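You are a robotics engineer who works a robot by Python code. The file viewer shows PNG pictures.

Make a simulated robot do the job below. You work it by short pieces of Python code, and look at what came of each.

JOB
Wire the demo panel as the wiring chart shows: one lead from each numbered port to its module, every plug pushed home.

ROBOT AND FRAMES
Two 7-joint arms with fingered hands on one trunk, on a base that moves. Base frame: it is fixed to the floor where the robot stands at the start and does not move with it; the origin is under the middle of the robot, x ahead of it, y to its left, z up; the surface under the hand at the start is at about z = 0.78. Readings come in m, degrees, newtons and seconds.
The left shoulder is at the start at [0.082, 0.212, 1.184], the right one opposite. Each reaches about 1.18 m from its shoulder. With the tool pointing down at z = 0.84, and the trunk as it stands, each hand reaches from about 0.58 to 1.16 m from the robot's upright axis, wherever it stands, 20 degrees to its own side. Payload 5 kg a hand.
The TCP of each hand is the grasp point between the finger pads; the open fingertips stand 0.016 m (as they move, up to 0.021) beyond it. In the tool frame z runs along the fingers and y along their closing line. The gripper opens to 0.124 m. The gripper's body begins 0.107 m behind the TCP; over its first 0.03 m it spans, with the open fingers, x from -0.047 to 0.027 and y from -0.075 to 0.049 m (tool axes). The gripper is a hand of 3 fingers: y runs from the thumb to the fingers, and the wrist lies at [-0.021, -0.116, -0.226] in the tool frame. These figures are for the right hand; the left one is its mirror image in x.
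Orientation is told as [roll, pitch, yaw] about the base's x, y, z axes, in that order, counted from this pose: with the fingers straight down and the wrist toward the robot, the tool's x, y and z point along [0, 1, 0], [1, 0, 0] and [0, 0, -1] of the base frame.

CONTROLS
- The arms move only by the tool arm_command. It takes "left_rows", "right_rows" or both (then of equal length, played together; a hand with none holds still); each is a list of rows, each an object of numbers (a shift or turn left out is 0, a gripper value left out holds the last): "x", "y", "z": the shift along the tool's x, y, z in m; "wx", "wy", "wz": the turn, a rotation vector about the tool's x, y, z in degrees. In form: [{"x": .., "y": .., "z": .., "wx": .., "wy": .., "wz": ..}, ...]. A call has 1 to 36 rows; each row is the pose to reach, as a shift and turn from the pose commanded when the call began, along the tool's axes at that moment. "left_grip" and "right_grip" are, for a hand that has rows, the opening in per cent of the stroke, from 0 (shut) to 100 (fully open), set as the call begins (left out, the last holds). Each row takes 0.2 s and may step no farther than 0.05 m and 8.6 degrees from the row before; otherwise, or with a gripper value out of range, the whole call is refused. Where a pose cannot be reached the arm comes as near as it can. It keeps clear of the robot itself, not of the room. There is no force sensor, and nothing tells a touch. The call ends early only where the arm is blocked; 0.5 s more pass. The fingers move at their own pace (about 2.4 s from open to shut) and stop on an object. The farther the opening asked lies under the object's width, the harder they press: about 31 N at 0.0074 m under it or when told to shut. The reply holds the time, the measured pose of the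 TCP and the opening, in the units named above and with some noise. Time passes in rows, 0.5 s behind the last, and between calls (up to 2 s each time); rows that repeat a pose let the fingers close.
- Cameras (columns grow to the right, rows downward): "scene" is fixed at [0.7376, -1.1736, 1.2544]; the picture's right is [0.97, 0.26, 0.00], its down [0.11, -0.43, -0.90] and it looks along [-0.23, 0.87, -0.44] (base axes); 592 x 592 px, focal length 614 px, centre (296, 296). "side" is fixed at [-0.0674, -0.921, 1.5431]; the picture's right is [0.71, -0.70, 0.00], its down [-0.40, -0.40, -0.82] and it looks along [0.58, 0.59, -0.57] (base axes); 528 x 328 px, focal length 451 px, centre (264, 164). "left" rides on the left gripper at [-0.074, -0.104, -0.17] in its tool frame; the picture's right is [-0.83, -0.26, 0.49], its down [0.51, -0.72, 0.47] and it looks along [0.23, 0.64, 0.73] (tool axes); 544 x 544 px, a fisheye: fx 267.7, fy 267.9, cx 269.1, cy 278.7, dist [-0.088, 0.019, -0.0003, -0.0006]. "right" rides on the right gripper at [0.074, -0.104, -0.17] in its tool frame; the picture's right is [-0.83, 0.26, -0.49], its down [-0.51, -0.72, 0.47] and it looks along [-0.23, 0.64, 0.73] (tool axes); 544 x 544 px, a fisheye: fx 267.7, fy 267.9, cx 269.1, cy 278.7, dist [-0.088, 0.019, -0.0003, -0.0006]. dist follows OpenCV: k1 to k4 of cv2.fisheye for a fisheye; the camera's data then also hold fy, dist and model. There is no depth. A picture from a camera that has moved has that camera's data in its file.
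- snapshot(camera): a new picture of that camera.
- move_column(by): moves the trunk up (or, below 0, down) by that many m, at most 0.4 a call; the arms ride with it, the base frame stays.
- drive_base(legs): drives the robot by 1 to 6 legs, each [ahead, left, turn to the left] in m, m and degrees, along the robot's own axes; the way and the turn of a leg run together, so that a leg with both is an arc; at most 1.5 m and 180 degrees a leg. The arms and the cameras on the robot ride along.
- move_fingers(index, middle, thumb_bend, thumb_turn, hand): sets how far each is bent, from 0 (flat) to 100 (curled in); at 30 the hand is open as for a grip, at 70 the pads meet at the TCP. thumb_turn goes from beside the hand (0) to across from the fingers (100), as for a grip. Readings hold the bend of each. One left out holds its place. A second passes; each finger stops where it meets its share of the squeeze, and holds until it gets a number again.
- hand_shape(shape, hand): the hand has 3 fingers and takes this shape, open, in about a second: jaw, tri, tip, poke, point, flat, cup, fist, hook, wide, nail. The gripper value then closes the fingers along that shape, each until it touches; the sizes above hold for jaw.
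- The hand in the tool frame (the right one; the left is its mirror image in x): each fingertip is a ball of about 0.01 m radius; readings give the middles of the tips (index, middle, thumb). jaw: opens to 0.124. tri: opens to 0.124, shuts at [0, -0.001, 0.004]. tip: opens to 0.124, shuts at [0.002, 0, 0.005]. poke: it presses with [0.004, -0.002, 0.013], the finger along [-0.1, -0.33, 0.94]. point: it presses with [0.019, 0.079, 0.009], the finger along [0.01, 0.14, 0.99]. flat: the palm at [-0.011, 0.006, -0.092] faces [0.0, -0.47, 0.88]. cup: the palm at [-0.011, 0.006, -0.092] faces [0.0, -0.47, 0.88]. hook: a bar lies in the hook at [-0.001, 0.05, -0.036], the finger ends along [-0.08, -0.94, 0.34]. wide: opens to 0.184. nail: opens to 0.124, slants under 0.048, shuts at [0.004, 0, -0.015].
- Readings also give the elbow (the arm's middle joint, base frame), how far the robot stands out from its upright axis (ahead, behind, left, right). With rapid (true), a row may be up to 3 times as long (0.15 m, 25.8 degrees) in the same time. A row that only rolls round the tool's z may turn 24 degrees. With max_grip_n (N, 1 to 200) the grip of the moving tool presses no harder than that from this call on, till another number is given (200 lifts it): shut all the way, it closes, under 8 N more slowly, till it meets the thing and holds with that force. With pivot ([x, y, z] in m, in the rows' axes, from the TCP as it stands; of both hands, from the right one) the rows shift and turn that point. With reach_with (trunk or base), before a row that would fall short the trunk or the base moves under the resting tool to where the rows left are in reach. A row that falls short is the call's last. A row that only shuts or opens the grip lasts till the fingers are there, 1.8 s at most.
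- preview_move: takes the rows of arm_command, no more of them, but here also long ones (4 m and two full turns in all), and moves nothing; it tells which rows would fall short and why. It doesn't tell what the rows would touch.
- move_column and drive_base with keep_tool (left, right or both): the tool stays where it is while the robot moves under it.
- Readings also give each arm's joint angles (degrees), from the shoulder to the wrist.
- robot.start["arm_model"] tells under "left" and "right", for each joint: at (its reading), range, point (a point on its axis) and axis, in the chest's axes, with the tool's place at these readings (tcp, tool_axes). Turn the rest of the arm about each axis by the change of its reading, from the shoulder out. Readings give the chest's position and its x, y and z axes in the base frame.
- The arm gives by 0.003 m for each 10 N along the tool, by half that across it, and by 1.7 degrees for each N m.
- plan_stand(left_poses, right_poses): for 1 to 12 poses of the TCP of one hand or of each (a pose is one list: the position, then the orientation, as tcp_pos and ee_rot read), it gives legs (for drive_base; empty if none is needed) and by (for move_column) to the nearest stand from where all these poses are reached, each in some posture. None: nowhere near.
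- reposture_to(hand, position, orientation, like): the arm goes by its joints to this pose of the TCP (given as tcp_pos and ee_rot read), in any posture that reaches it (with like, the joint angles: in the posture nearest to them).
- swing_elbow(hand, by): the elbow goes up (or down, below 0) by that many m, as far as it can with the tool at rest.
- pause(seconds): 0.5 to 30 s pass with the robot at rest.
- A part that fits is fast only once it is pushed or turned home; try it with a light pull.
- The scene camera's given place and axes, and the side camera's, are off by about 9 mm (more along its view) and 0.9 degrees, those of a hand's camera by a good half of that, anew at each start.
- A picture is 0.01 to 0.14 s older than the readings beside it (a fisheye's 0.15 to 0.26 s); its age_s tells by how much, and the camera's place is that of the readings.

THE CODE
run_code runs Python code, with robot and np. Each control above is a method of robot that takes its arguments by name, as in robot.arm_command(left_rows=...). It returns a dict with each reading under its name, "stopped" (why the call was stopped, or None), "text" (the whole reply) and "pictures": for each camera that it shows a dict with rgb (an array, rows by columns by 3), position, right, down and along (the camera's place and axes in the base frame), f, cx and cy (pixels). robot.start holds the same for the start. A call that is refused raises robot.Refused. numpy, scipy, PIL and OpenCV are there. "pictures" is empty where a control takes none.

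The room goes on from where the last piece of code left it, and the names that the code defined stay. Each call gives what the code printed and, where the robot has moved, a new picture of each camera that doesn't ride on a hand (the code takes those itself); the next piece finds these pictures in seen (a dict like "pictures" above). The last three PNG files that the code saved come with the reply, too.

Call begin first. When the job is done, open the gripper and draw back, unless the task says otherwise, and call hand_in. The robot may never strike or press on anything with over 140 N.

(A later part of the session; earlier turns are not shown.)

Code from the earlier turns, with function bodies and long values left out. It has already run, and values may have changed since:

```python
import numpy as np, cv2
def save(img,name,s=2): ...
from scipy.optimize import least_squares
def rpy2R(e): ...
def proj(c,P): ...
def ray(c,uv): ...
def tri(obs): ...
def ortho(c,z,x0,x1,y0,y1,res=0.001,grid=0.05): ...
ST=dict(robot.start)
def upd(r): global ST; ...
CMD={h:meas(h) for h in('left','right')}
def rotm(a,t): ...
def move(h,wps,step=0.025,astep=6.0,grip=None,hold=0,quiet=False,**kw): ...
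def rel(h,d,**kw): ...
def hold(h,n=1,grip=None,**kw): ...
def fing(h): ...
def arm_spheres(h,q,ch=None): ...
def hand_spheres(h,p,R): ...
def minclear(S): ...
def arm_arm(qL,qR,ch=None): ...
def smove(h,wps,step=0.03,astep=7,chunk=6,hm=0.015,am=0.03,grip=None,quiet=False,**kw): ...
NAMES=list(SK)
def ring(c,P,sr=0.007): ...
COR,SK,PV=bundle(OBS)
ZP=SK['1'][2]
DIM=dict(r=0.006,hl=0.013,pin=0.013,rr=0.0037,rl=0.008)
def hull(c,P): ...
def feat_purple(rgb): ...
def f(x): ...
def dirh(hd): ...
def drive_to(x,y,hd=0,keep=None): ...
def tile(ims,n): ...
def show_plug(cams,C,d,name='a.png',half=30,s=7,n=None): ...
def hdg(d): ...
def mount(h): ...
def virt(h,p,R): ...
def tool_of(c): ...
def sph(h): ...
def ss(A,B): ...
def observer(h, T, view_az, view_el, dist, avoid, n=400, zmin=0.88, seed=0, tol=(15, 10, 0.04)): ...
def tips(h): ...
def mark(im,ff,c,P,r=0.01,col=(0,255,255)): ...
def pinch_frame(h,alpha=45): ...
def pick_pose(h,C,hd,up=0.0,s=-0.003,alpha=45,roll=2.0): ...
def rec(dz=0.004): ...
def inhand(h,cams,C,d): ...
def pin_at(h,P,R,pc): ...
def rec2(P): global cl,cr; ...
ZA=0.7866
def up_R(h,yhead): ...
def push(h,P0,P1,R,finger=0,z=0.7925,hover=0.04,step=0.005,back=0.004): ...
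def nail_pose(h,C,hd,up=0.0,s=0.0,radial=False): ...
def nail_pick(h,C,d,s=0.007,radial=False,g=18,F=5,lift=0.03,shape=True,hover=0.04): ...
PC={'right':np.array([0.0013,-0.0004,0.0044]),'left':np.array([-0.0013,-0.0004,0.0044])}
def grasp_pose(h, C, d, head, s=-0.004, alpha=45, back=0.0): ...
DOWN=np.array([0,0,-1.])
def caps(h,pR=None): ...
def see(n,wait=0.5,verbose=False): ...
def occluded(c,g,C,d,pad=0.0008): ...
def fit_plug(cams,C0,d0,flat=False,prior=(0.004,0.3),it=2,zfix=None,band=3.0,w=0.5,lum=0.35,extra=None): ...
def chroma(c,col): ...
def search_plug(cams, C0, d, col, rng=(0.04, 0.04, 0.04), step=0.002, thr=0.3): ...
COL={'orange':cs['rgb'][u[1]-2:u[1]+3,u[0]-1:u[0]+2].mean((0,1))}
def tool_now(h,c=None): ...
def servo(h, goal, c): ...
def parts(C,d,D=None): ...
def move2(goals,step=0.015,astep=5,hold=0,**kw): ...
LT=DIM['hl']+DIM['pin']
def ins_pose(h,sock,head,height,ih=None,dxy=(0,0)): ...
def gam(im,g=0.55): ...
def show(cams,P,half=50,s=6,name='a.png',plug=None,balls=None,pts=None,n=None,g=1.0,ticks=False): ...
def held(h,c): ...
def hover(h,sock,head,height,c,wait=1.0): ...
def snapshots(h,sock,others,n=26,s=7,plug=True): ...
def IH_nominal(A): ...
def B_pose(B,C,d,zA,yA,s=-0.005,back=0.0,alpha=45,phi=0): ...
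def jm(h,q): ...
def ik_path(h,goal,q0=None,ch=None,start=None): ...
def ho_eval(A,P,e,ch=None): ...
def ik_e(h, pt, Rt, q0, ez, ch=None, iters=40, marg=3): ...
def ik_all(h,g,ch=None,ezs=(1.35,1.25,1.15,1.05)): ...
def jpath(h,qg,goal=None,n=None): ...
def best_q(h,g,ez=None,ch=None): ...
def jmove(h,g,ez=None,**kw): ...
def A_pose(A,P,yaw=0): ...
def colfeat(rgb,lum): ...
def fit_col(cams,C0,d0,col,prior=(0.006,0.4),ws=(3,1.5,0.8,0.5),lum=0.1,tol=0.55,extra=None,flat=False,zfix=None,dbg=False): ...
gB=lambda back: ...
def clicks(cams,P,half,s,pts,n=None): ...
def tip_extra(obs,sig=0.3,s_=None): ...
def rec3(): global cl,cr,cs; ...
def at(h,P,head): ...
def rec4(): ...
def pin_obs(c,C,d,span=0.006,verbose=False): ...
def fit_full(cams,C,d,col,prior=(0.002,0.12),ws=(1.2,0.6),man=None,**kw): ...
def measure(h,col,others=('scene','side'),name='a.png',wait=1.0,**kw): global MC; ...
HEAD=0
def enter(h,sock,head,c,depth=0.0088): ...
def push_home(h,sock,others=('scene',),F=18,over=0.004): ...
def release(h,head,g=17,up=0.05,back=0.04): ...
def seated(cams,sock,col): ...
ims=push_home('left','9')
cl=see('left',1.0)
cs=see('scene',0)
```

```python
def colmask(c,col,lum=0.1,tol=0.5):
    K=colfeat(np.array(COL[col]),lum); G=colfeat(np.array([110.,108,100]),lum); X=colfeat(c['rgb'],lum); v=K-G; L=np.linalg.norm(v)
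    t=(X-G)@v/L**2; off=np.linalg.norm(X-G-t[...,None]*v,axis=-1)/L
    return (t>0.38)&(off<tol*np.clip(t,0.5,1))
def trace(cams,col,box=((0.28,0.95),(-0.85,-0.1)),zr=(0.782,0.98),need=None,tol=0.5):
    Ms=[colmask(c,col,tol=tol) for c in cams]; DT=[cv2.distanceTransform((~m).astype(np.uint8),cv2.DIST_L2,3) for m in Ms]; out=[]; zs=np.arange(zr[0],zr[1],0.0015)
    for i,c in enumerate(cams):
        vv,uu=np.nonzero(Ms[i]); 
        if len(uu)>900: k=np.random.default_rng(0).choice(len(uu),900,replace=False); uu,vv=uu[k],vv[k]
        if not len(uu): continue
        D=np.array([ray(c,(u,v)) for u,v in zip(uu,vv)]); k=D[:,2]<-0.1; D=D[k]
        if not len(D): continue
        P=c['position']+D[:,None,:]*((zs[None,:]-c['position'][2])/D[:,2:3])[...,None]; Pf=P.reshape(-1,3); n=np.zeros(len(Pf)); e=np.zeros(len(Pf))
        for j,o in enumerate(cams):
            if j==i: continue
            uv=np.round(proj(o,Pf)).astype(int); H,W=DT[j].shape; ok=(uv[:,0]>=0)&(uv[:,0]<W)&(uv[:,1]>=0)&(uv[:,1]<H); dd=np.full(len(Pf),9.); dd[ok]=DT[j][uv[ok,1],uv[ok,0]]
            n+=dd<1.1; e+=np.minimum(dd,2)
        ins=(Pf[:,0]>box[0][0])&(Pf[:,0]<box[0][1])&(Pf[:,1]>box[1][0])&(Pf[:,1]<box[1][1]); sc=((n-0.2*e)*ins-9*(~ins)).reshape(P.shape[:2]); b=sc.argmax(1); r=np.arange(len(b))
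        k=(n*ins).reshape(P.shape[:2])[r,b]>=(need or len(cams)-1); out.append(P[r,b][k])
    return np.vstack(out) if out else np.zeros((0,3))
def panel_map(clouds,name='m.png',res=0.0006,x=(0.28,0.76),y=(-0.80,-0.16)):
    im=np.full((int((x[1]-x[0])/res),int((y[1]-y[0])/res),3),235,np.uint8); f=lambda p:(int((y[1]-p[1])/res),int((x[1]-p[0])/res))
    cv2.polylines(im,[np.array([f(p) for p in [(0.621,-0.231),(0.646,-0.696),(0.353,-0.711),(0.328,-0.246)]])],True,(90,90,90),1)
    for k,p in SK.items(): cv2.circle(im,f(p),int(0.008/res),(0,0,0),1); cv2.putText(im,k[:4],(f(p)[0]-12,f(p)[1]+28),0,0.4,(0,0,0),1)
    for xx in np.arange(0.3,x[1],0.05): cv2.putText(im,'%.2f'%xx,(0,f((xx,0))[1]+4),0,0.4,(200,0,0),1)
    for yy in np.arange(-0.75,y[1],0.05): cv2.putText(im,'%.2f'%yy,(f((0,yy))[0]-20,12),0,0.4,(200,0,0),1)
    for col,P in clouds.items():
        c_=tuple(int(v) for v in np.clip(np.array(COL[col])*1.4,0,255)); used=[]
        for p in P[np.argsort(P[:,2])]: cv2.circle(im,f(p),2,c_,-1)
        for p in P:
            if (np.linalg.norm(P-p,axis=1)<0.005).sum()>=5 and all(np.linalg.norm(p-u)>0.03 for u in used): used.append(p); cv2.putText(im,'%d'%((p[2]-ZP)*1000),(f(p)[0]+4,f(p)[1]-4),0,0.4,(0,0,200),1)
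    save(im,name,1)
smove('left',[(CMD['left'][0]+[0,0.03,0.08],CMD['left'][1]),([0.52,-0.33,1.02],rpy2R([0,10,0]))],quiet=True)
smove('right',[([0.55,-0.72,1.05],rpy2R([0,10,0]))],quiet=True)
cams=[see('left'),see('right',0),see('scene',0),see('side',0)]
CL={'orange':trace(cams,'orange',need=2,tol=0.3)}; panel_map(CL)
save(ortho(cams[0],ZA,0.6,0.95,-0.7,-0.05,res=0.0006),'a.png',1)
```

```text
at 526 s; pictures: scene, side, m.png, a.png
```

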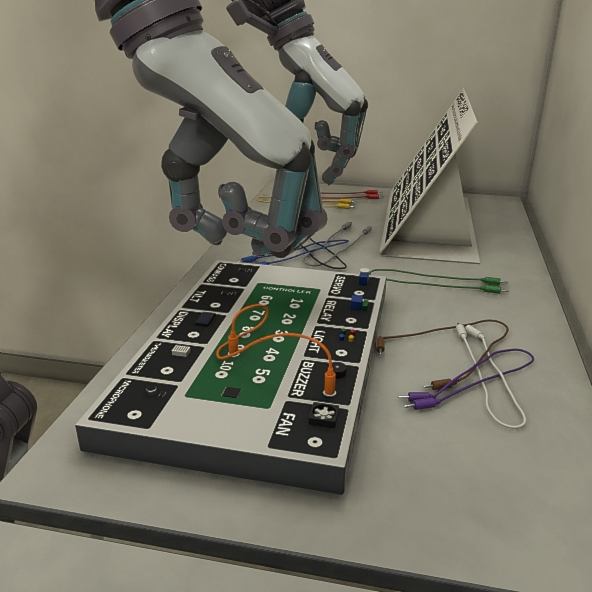

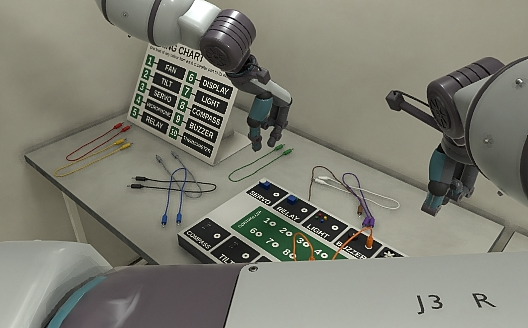

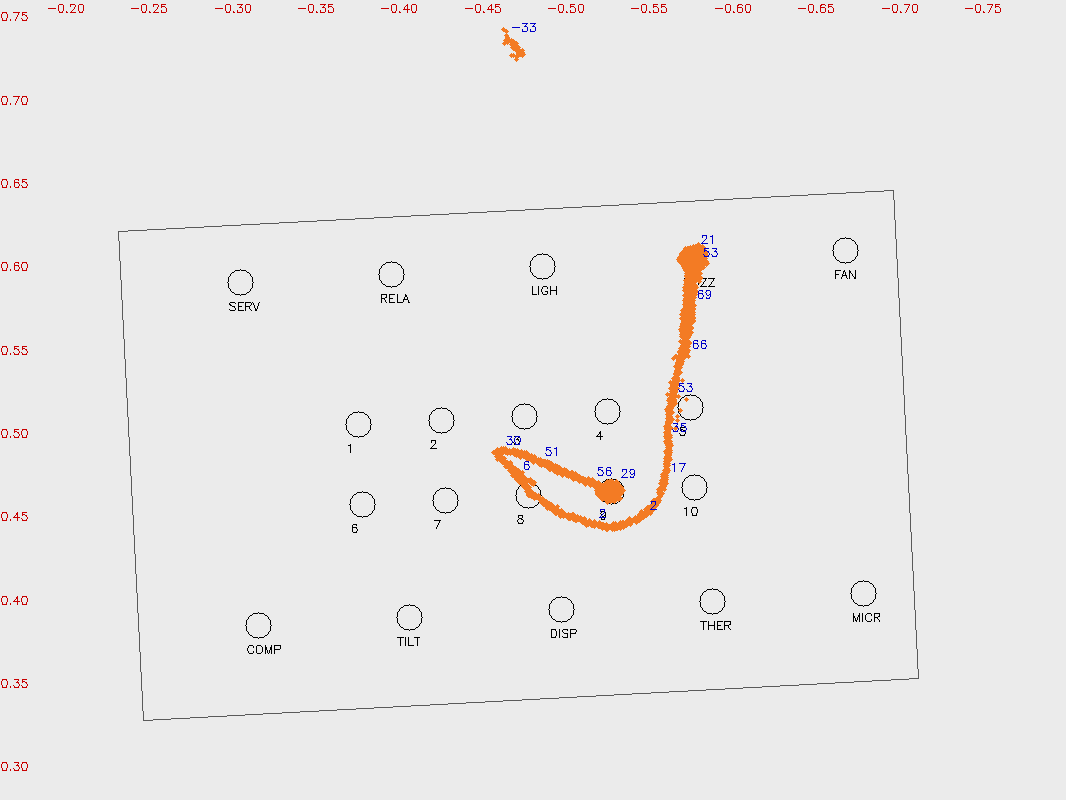

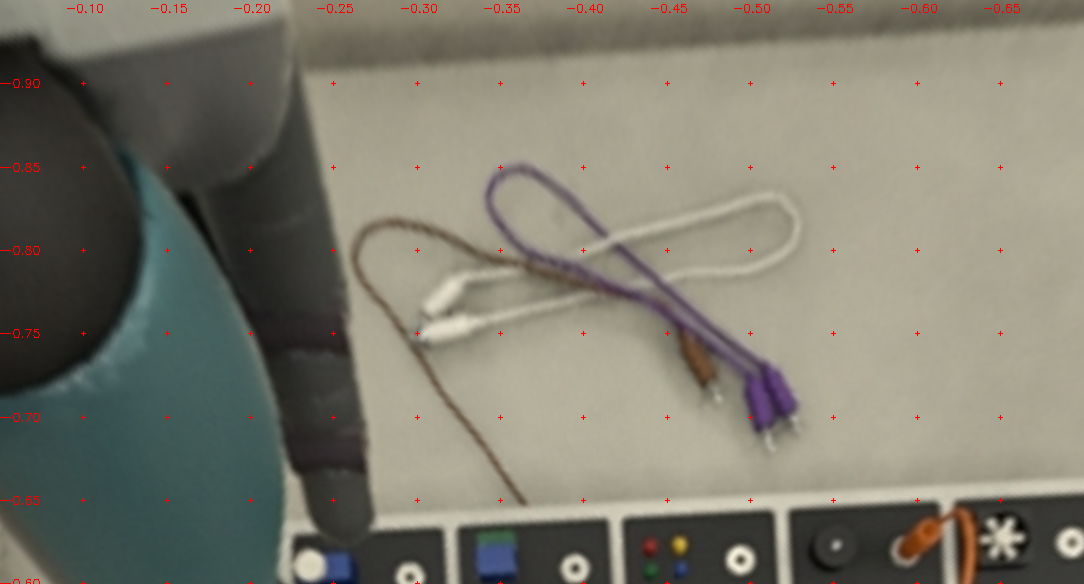

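```python
upd(robot.hand_shape(shape='tip',hand='right')); hold('right',1,22,max_grip_n=4)
Rc=up_R('right',75)
def cage_pose(h,P,R,below=0.017): return np.array(P,float)-R@(PC[h]+[0,0,-below]),R
P=np.array([0.552,-0.572,ZP+0.066])
smove('left',[([0.5,-0.22,1.08],rpy2R([0,10,0]))],quiet=True)
jmove('right',cage_pose('right',P+[0,0,0.07],Rc),quiet=True)
move('right',[cage_pose('right',P,Rc)],step=0.012,quiet=True)
hold('right',1,0,max_grip_n=4); fing('right')
ims=[]; rec4()
move('right',[cage_pose('right',[0.535,-0.565,0.95],Rc),cage_pose('right',[0.53,-0.56,1.0],Rc)],step=0.01,quiet=True); rec4()
save(np.hstack(ims),'a.png',1.5)
```

```text
tip 0.0 [68.0, 93.0, 70.0, 100.0] [[0.0034, 0.0065, 0.006], [-0.0127, -0.0037, -0.0568], [-0.0002, -0.0108, 0.0034]]
at 546 s; pictures: scene, side, a.png
```

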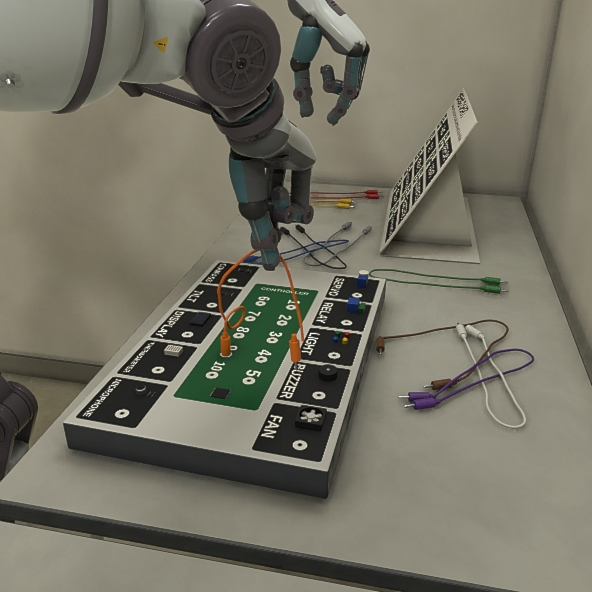

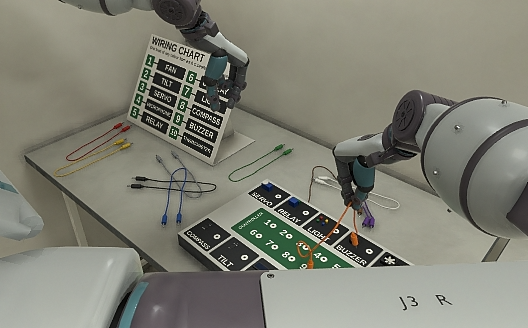

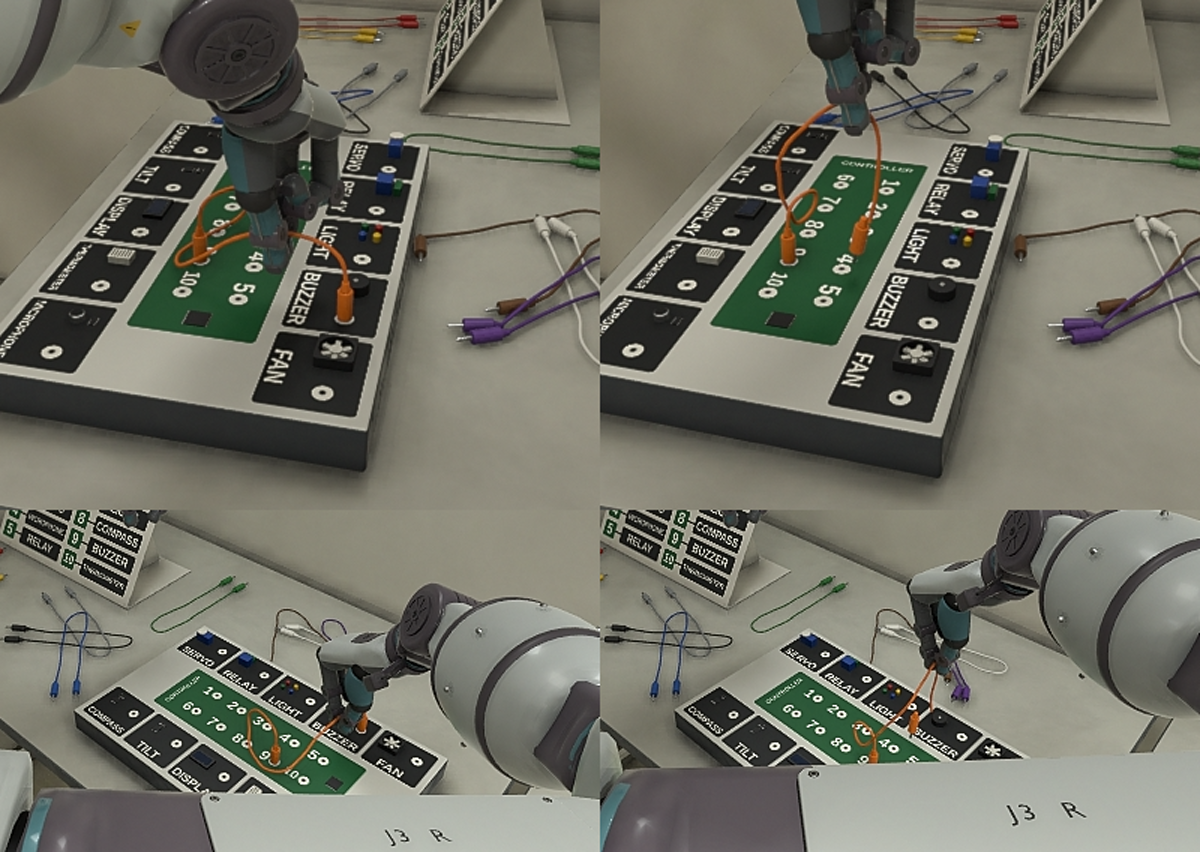

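```python
SK0={k:v.copy() for k,v in SK.items()}; PCEN=np.mean(list(SK0.values()),0); PT=np.zeros(3)
def panel_pts(t): return {k:rotm([0,0,1],t[2])@(v-PCEN)+PCEN+[t[0],t[1],0] for k,v in SK0.items()}
def register(cams,sr=0.004,verbose=True):
    global SK,PT
    for it,s_ in enumerate((sr,0.003)):
        obs=[(c,k,r[0]) for c in cams for k in NAMES for r in [ring(c,SK[k],s_)] if r and r[1]>0.88]
        if len(obs)<3: print('too few rings'); return False
        f=lambda t:(lambda P:np.concatenate([proj(c,P[k])[0]-u for c,k,u in obs]))(panel_pts(t))
        s=least_squares(f,PT,loss='cauchy',f_scale=0.3 if it else 1.5,x_scale=[0.001,0.001,0.005]); dt=s.x-PT; PT=s.x; SK.update(panel_pts(PT))
    if verbose: print('panel shift mm',(PT[:2]*1000).round(2),'turn deg',np.degrees(PT[2]).round(3),'n',len(obs),'rms',np.sqrt(np.median(f(PT)**2)).round(2))
    return True
cs=see('scene',1.0); cd=see('side',0)
register([cs],0.022); register([cs,cd])
print({k:((SK[k]-SK0[k])*1000)[:2].round(1) for k in ['FAN','SERVO','COMPASS','MICROPHONE']})
cl=see('left',0,True); cr=see('right',0,True)
save(np.hstack([cl['rgb'],cr['rgb']]),'a.png',1.4); show([cs],[0.53,-0.56,0.92],85,5,'b.png')
```

```text
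panel shift mm [-7.69 -5.18] turn deg -1.953 n 17 rms 0.02
panel shift mm [-7.69 -5.18] turn deg -1.954 n 28 rms 0.02
{'FAN': array([-14. ,  -9.1]), 'SERVO': array([-1.6, -8.6]), 'COMPASS': array([-1.9, -1.6]), 'MICROPHONE': array([-14.3,  -2.1])}
left pnp 15 [ 0.4 -0.2  1.6] [ 0.01 -0.01  0.01] 0.14
right pnp 17 [-0.1 -1.1  1. ] [ 0.04 -0.01 -0.02] 0.23
at 550 s; pictures: scene, side, a.png, b.png
```

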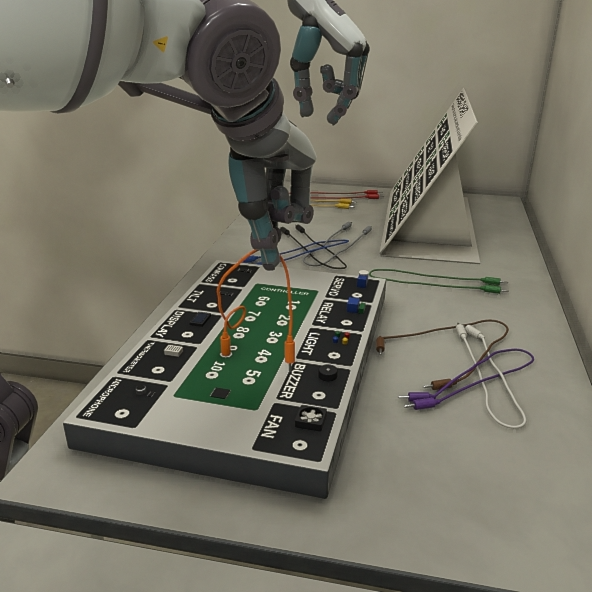

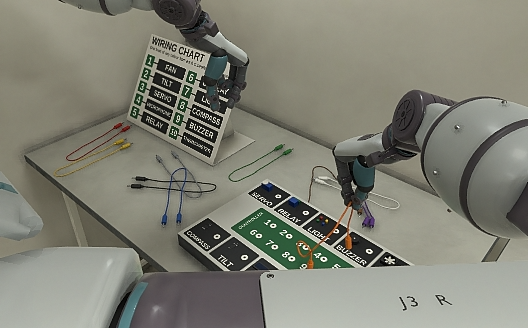

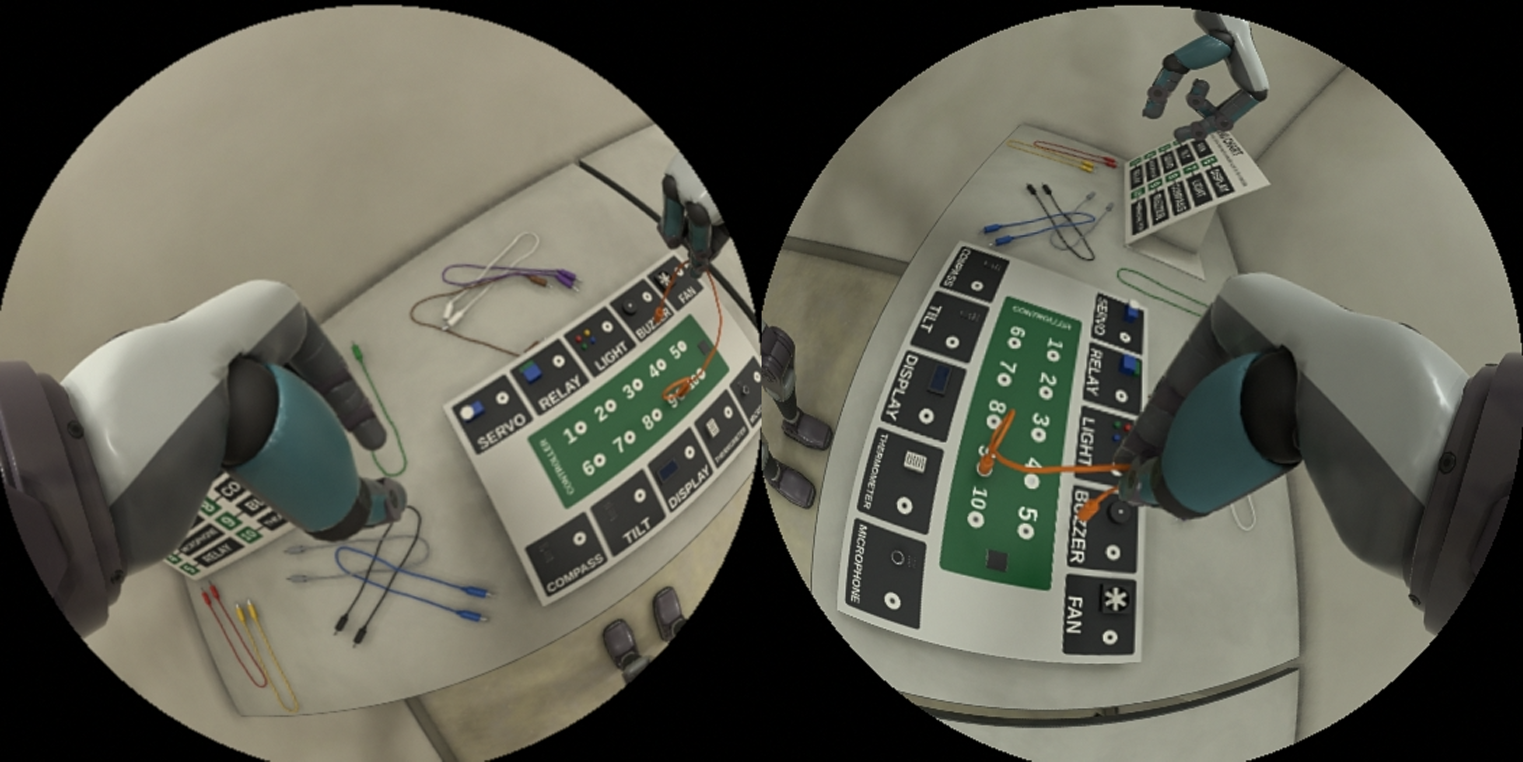

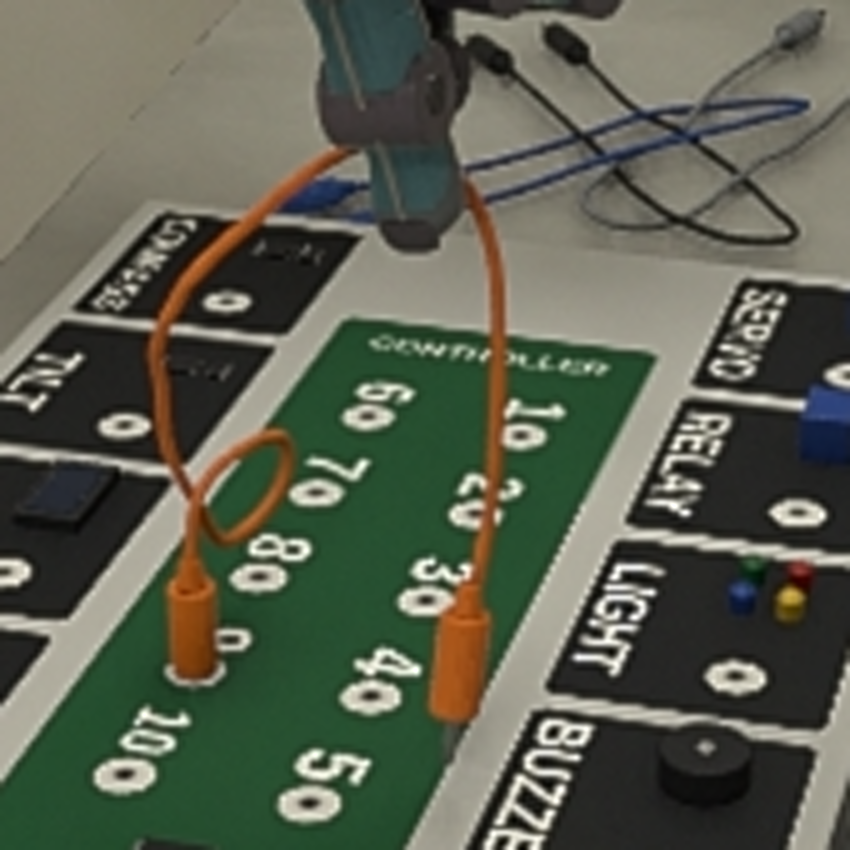

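```python
cams=[cl,cr,cs,cd]
C,sc=search_plug([cs,cd,cr],[0.56,-0.57,0.89],DOWN,COL['orange'],rng=(0.04,0.04,0.04),step=0.003); C,d=fit_col(cams,C,DOWN,'orange',ws=(1.2,0.6)); print(C,d,sc)
p,R=CMD['right']; ring_p=p+R@(PC['right']+[0,0,-0.012]); print('ring',ring_p,'offset',C-ring_p)
def allsph(h,g): return np.vstack([hand_spheres(h,*g),caps(h,g)])
for roll in (0,30,45):
  for hd in (-20,-45,-70):
    RA=rotm([1,0,0],np.radians(roll))@R; rp=np.array([0.565,-0.57,1.025]); gA=(rp-RA@(PC['right']+[0,0,-0.012]),RA)
    gB=grasp_pose('left',rp+C-ring_p,DOWN,hd)
    print(roll,hd,round(ss(allsph('right',gA),allsph('left',gB)),3),ik_path('right',gA)[0].round(),minclear(arm_spheres('right',ik_path('right',gA)[0])))
```

```text
[ 0.5389 -0.5615  0.8636] [-0.1493 -0.0875 -0.9849] 0.5368192680585836
ring [ 0.53  -0.56   0.995] offset [ 0.0089 -0.0015 -0.1314]
0 -20 0.031 [ 111.   45. -100.   94.  111.  -49.  -35.] (0.184, 'mini')
0 -45 0.025 [ 111.   45. -100.   94.  111.  -49.  -35.] (0.184, 'mini')
0 -70 0.015 [ 111.   45. -100.   94.  111.  -49.  -35.] (0.184, 'mini')
30 -20 0.031 [ 92.  50. -82.  90. 140. -43. -65.] (0.09, 'mini')
30 -45 0.03 [ 92.  50. -82.  90. 140. -43. -65.] (0.09, 'mini')
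30 -70 0.033 [ 92.  50. -82.  90. 140. -43. -65.] (0.09, 'mini')
45 -20 0.031 [ 80.  50. -71.  86. 155. -47. -79.] (0.071, 'mini')
45 -45 0.03 [ 80.  50. -71.  86. 155. -47. -79.] (0.071, 'mini')
45 -70 0.032 [ 80.  50. -71.  86. 155. -47. -79.] (0.071, 'mini')
at 550 s; pictures: none, as the robot has not moved
```

```python
C,res=tri([(cs,(290,351)),(cd,(348,241)),(cr,(236,361))]); print(C,res)
C,d=fit_col(cams,C,DOWN,'orange',ws=(1.2,0.6)); print(C,d,C-ring_p); show(cams,C,26,7,plug=(C,d),n=4)
for roll in (0,20,35):
  for hd in (-20,-45,-70):
    RA=rotm([1,0,0],np.radians(roll))@R; rp=np.array([0.575,-0.57,1.025]); gA=(rp-RA@(PC['right']+[0,0,-0.012]),RA)
    gB=grasp_pose('left',rp+C-ring_p,DOWN,hd)
    print(roll,hd,round(ss(allsph('right',gA),allsph('left',gB)),3),minclear(arm_spheres('right',ik_path('right',gA)[0])))
```

```text
[ 0.5522 -0.5538  0.8592] [2.3, 0.4, 2.2]
[ 0.5419 -0.5618  0.8697] [-0.3497 -0.4682 -0.8115] [ 0.0119 -0.0018 -0.1253]
0 -20 0.026 (0.185, 'mini')
0 -45 0.019 (0.185, 'mini')
0 -70 0.01 (0.185, 'mini')
20 -20 0.025 (0.118, 'mini')
20 -45 0.027 (0.118, 'mini')
20 -70 0.031 (0.118, 'mini')
35 -20 0.025 (0.081, 'mini')
35 -45 0.025 (0.081, 'mini')
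35 -70 0.029 (0.081, 'mini')
at 550 s; pictures: a.png
```

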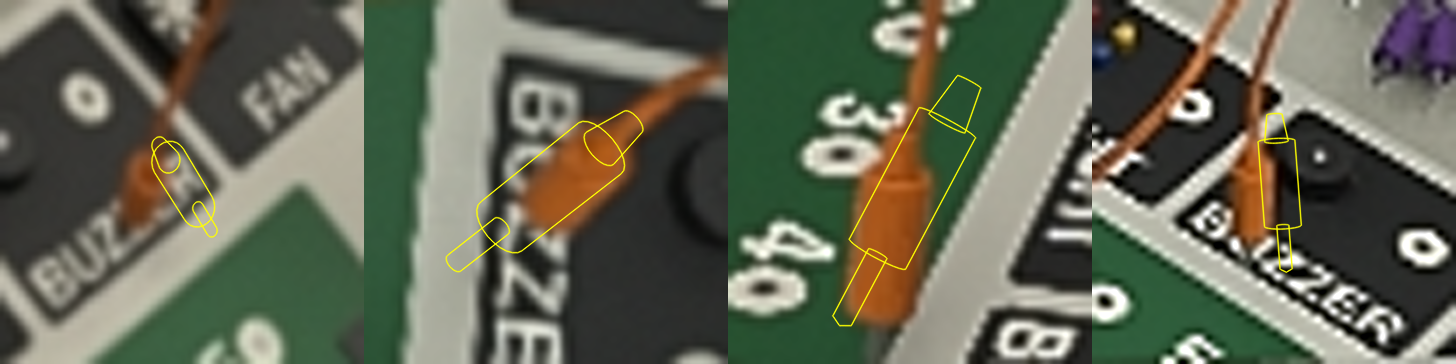

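```python
cs=see('scene',6); cd=see('side',0); cl=see('left',0); cr=see('right',0); cams=[cl,cr,cs,cd]
C,sc=search_plug([cs,cd,cr],[0.55,-0.555,0.86],DOWN,COL['orange'],rng=(0.03,0.03,0.03),step=0.002); print(C,sc)
C,d=fit_col(cams,C,DOWN,'orange',ws=(1.2,0.6),prior=(0.003,0.1)); print(C,d,C-ring_p); show(cams,C,26,7,plug=(C,d),n=4)
```

```text
[ 0.548 -0.559  0.858] 0.8286522652787557
[ 0.5481 -0.5595  0.86  ] [ 0.0112 -0.2144 -0.9767] [ 0.0181  0.0005 -0.135 ]
at 556 s; pictures: scene, side, a.png
```

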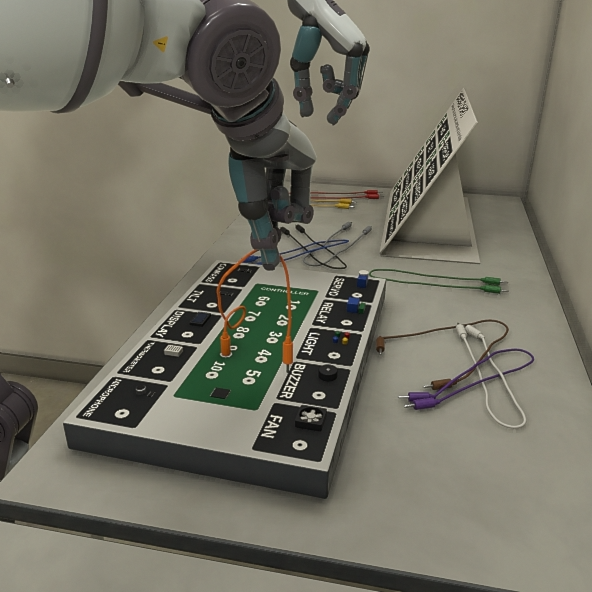

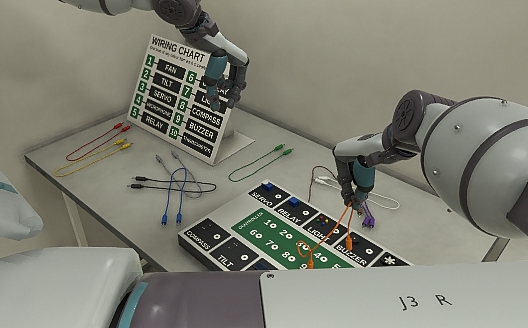

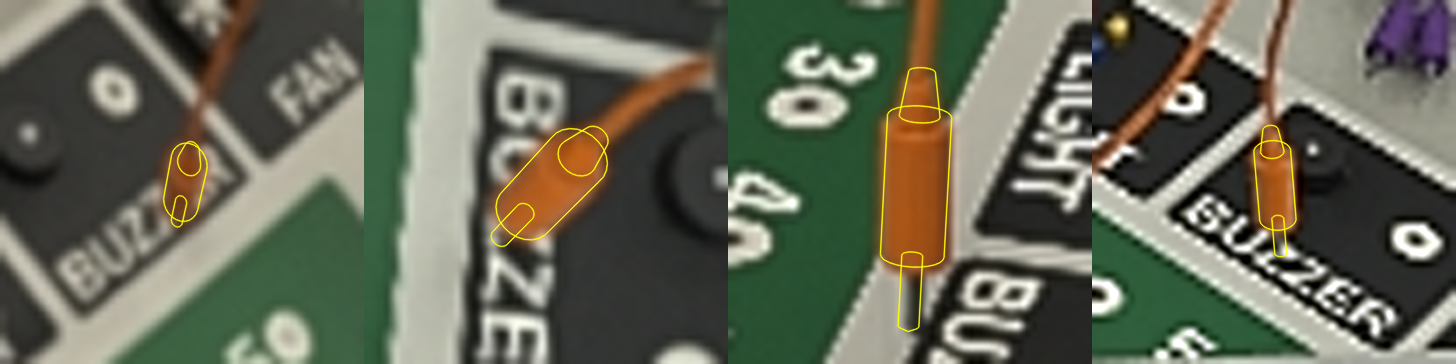

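```python
def dangle_meas(C,col,names=('scene','side','right','left'),wait=4,rng=0.012):
    global cams
    cams=[see(n,wait if i==0 else 0) for i,n in enumerate(names)]
    C,sc=search_plug(cams[:3],C,DOWN,COL[col],rng=(rng,rng,rng),step=0.002); C,d=fit_col(cams,C,DOWN,col,ws=(1.0,0.5),prior=(0.003,0.05)); return C,d
tgt=SK['BUZZER']+[0,0,LT+0.012]
rel('right',tgt-C,step=0.004,quiet=True)
C,d=dangle_meas(tgt,'orange',wait=8); print(C,d,'tip-sock',(C+d*LT-SK['BUZZER'])*1000)
C,d=dangle_meas(C,'orange',wait=0.7); print(C,d,'tip-sock',(C+d*LT-SK['BUZZER'])*1000)
show(cams,C+d*0.012,30,6,plug=(C,d),n=4,g=0.6,ticks=True)
```

```text
[ 0.5921 -0.5855  0.8614] [-0.004  -0.2238 -0.9746] tip-sock [-1.7284 -5.9423 12.2331]
[ 0.5922 -0.5854  0.8613] [-0.0024 -0.2203 -0.9754] tip-sock [-1.6604 -5.8359 12.1456]
at 568 s; pictures: scene, side, a.png
```

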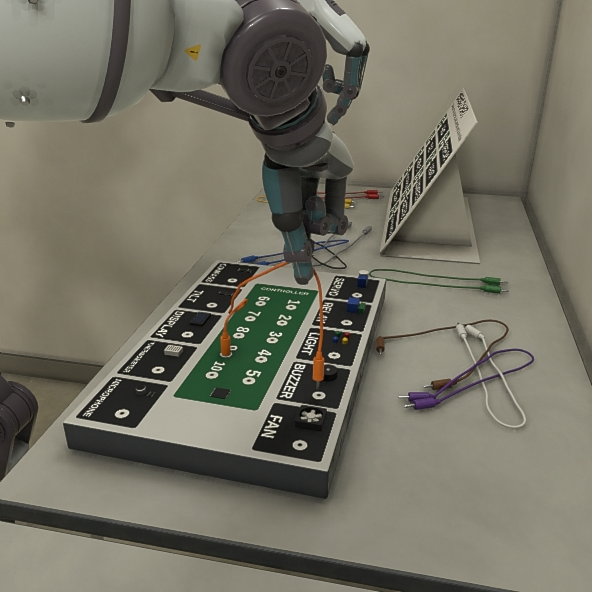

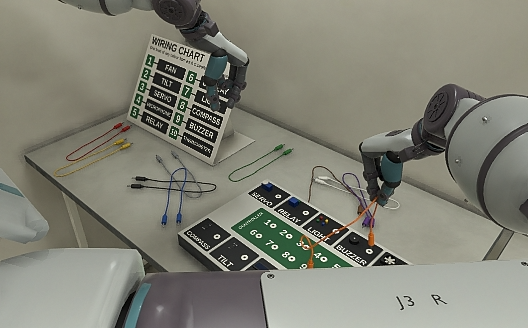

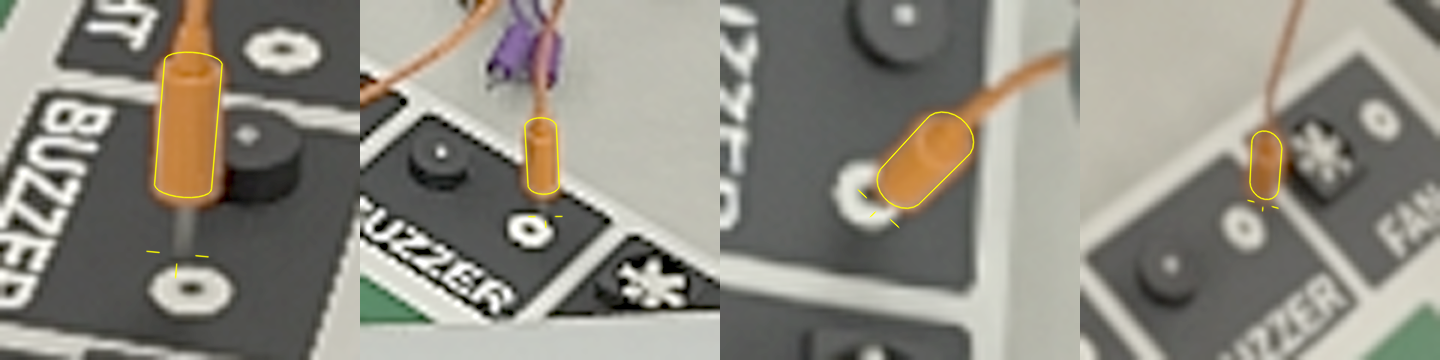

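```python
rel('right',[0.0012,0.004,-0.009],step=0.002,quiet=True)
C,d=dangle_meas(C+[0,0.004,-0.009],'orange',wait=5,rng=0.004); print(C,d,'tip-sock',(C+d*LT-SK['BUZZER'])*1000)
show(cams,SK['BUZZER']+[0,0,0.01],20,10,n=4,g=0.6)
```

```text
[ 0.5933 -0.5818  0.853 ] [-0.0043 -0.2317 -0.9728] tip-sock [-0.5831 -2.4625  3.833 ]
at 574 s; pictures: scene, side, a.png
```

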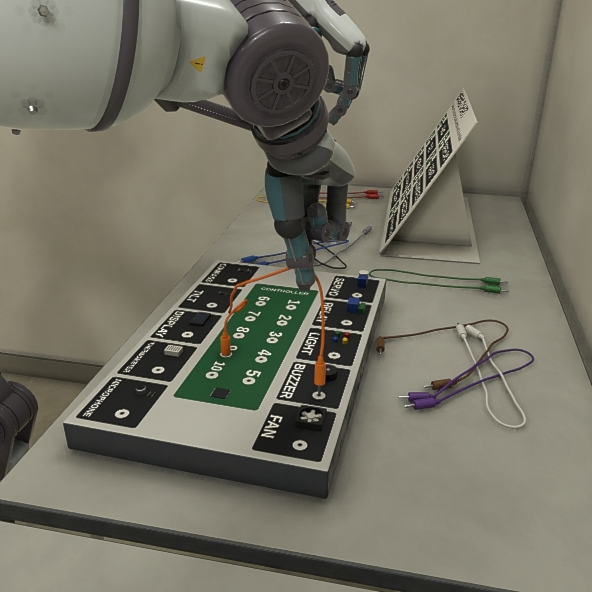

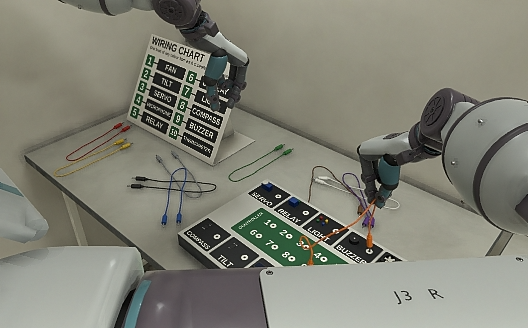

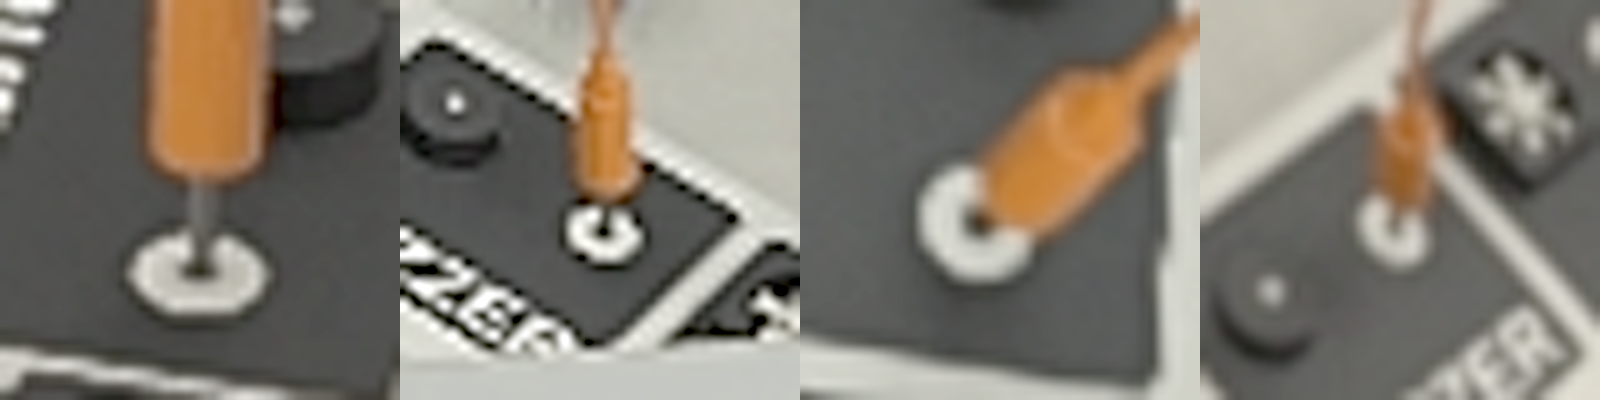

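```python
p,R=CMD['right']
move('right',[(p+[0,0.001,-0.002],R),(p+[0,0.001,-0.007],R),(p+[0,-0.006,-0.017],R)],step=0.001,quiet=True)
cams=[see(n,1 if i==0 else 0) for i,n in enumerate(('scene','side','right'))]
C,d=fit_col(cams,SK['BUZZER']+[0,0,0.02],DOWN,'orange',ws=(1.5,0.6),prior=(0.004,0.1)); print((C-SK['BUZZER'])*1000,d)
show(cams,SK['BUZZER']+[0,0,0.02],26,8,n=4,g=0.6)
```

```text
[ 2.7628  6.2103 24.7644] [-0.1245 -0.31   -0.9426]
at 581 s; pictures: scene, side, a.png
```

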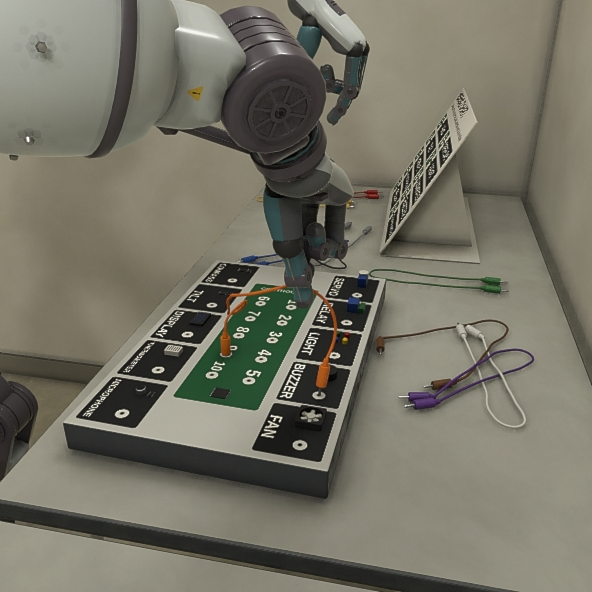

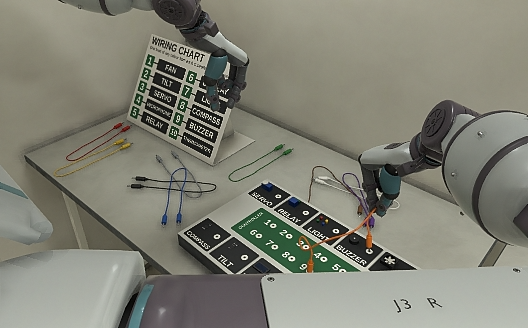

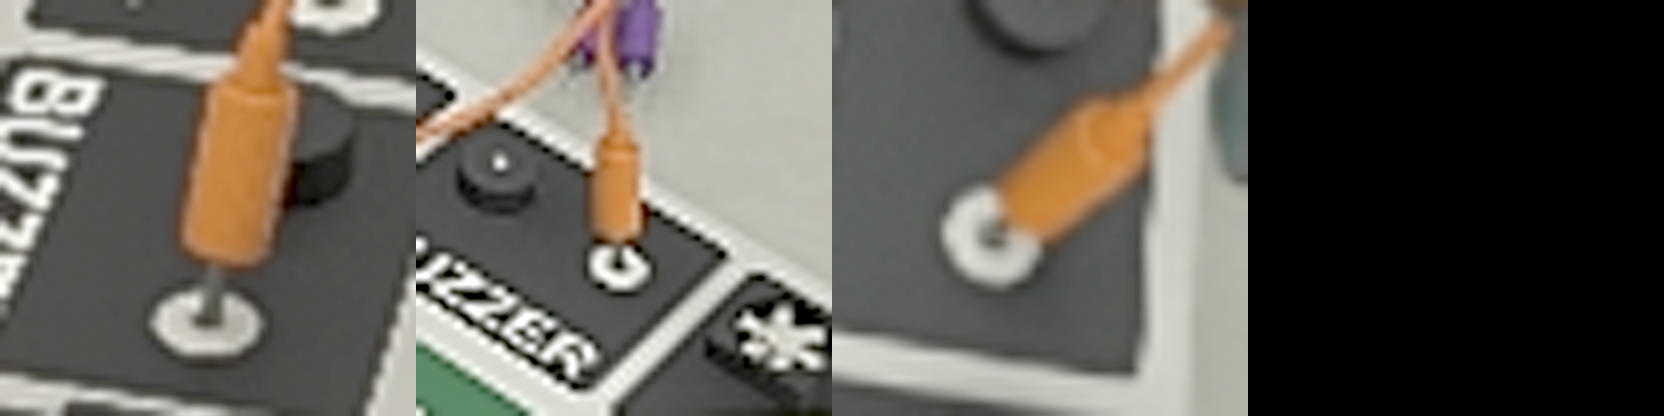

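```python
for dp in ([-0.005,-0.012,0.005],[-0.003,-0.012,0.0]):
    rel('right',dp,step=0.003,quiet=True)
    cams=[see(n,1 if i==0 else 0) for i,n in enumerate(('scene','side','right'))]
    C,d=fit_col(cams,SK['BUZZER']+[0,0.002,0.023],DOWN,'orange',ws=(1.5,0.6),prior=(0.004,0.1)); print((C-SK['BUZZER'])*1000,d)
show(cams,SK['BUZZER']+[0,0,0.02],26,8,n=3,g=0.6)
```

```text
[ 2.7114  6.188  24.6496] [-0.1179 -0.307  -0.9444]
[ 3.4045  4.7616 25.2369] [-0.127  -0.3186 -0.9393]
at 585 s; pictures: scene, side, a.png
```

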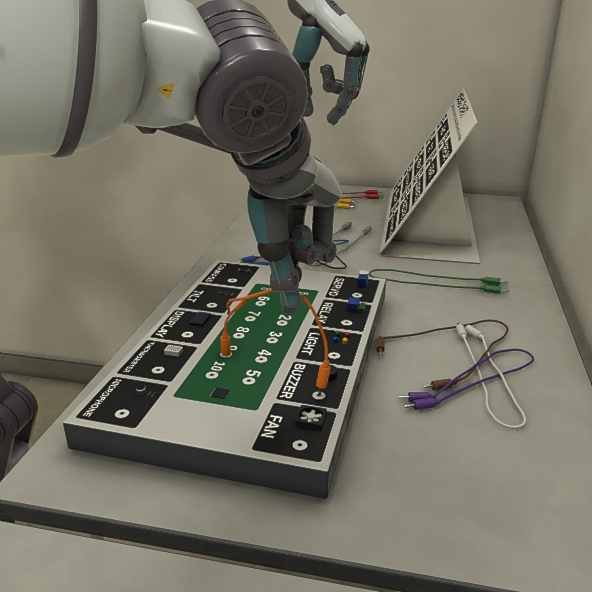

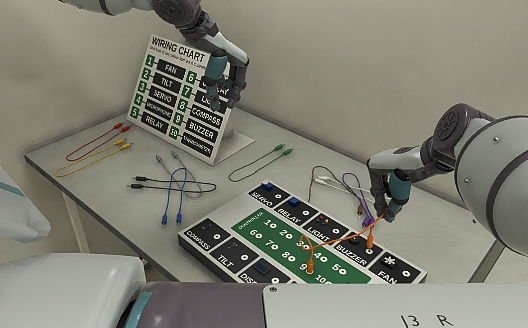

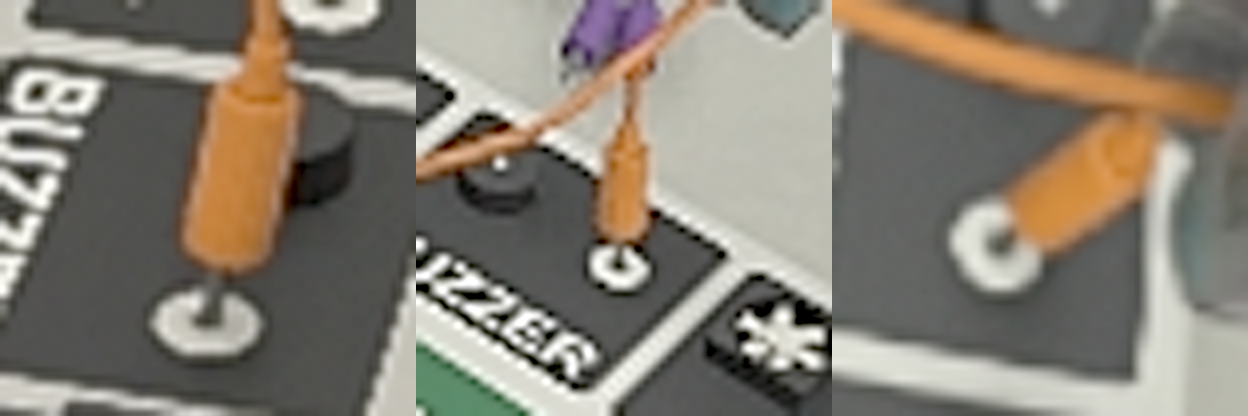

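```python
RP=PC['right']+[0,0,-0.012]
def ring_pose(h,P,R): return np.array(P,float)-R@(PC[h]+[0,0,-0.012]),R
for e in ([0,0,-10],[0,25,-10],[20,25,-10]):
    for hd in (0,20):
        gA=ring_pose('right',[0.48,-0.665,1.025],rpy2R(e)); gB=grasp_pose('left',[0.483,-0.683,0.89],DOWN,hd)
        qA=ik_path('right',gA)[0]; qB=best_q('left',gB)
        print(e,hd,round(ss(allsph('right',gA),allsph('left',gB)),3),round(arm_arm(qB,qA),3),qA.round(),qB.round())
rel('right',[0.0,0.01,0.035],step=0.006,quiet=True)
smove('right',[ring_pose('right',[0.53,-0.62,1.02],up_R('right',35)),ring_pose('right',[0.48,-0.665,1.025],rpy2R([0,20,-10]))],step=0.008,astep=5)
```

```text
[0, 0, -10] 0 0.028 0.023 [ 120.   55. -111.  125.   49.  -73.   90.] [ 119.    7. -133.  108.   -2.  -43.   66.]
[0, 0, -10] 20 0.032 -0.006 [ 120.   55. -111.  125.   49.  -73.   90.] [ 119.   -1. -131.  107.   14.  -62.   70.]
[0, 25, -10] 0 0.031 0.054 [ 130.   48. -120.  110.   85.  -67.   71.] [ 119.    7. -133.  108.   -2.  -43.   66.]
[0, 25, -10] 20 0.036 0.059 [ 130.   48. -120.  110.   85.  -67.   71.] [ 119.   -1. -131.  107.   14.  -62.   70.]
[20, 25, -10] 0 0.03 0.053 [ 127.   57. -119.  112.   88.  -53.   75.] [ 119.    7. -133.  108.   -2.  -43.   66.]
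[20, 25, -10] 20 0.037 0.054 [ 127.   57. -119.  112.   88.  -53.   75.] [ 119.   -1. -131.  107.   14.  -62.   70.]
right p [ 0.476  -0.6652  1.0184] rpy [0.0, 19.9, -10.0] w 0.0 q [123.8, 51.6, -111.7, 113.7, 76.4, -71.2, 74.6] elb [0.1942, -1.0341, 1.371]
   arm (0.22, 'mini') hand (0.172, 'panel') aa 0.245
at 592 s; pictures: scene, side
```

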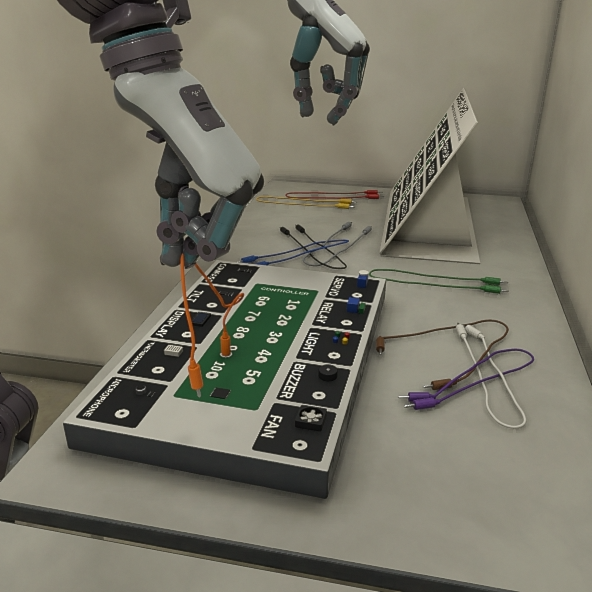

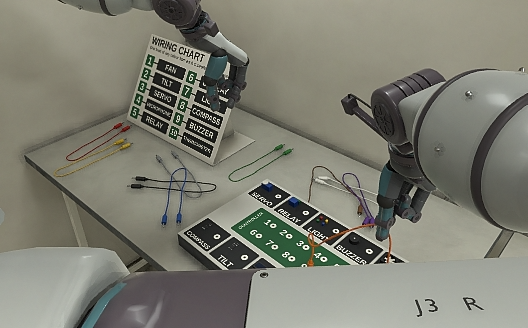

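```python
def approach_dangling(h,C,d,head,col,names,s=-0.005,straight=True):
    global cams
    hold(h,1,22,max_grip_n=6); dg=DOWN if straight else d
    move(h,[grasp_pose(h,C,dg,head,s=s,back=0.03),grasp_pose(h,C,dg,head,s=s)],step=0.01,hold=1,quiet=True)
    for k in range(3):
        cams=[see(h,1.5 if k==0 else 1.0)]+[see(n,0) for n in names]
        C,d=fit_col(cams,C,d,col,ws=(1.2,0.5),prior=(0.003,0.05)); dg=DOWN if straight else d
        g=grasp_pose(h,C+d*s-dg*s,dg,head,s=s); e=g[0]-tool_of(cams[0])[0]; print('err',(e*1000).round(1),'d',d.round(2),'nr',cams[0].get('nr'))
        if abs(e@dirh(head))<0.0007 and np.linalg.norm(e)<0.0016: break
        move(h,[servo(h,g,cams[0])],hold=1,quiet=True)
    return C,d
def close_on(h,F=6):
    hold(h,1,13,max_grip_n=F); hold(h,1,0,max_grip_n=F); hold(h,2); fing(h); T=np.array(ST[h+'_fingertips']); return T[0,1]-T[2,1]>0.023
HEAD=10
C,d=dangle_meas([0.49,-0.685,0.89],'orange',wait=6,rng=0.03); print(C,d)
jmove('left',grasp_pose('left',[0.47,-0.42,0.99],DOWN,HEAD,back=0.11),quiet=True)
smove('left',[grasp_pose('left',C+[0,0.02,0.02],DOWN,HEAD,back=0.11),grasp_pose('left',C,DOWN,HEAD,back=0.06)],step=0.02)
C,d=dangle_meas(C,'orange',wait=1,rng=0.006); print(C,d); show(cams,C,26,7,plug=(C,d),n=4)
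```

```text
[ 0.4729 -0.6827  0.8891] [ 0.0467 -0.026  -0.9986]
no IK
left p [ 0.4113 -0.6927  0.8991] rpy [44.9, -5.3, -78.0] w 0.0232 q [100.6, 11.8, -114.0, 115.2, 5.4, -65.4, 43.4] elb [0.3449, -0.1924, 1.2145]
   arm (0.18, 'panel') hand (0.067, 'panel') aa 0.106
[ 0.4733 -0.6827  0.8892] [ 0.05   -0.0266 -0.9984]
at 607 s; pictures: scene, side, a.png
```

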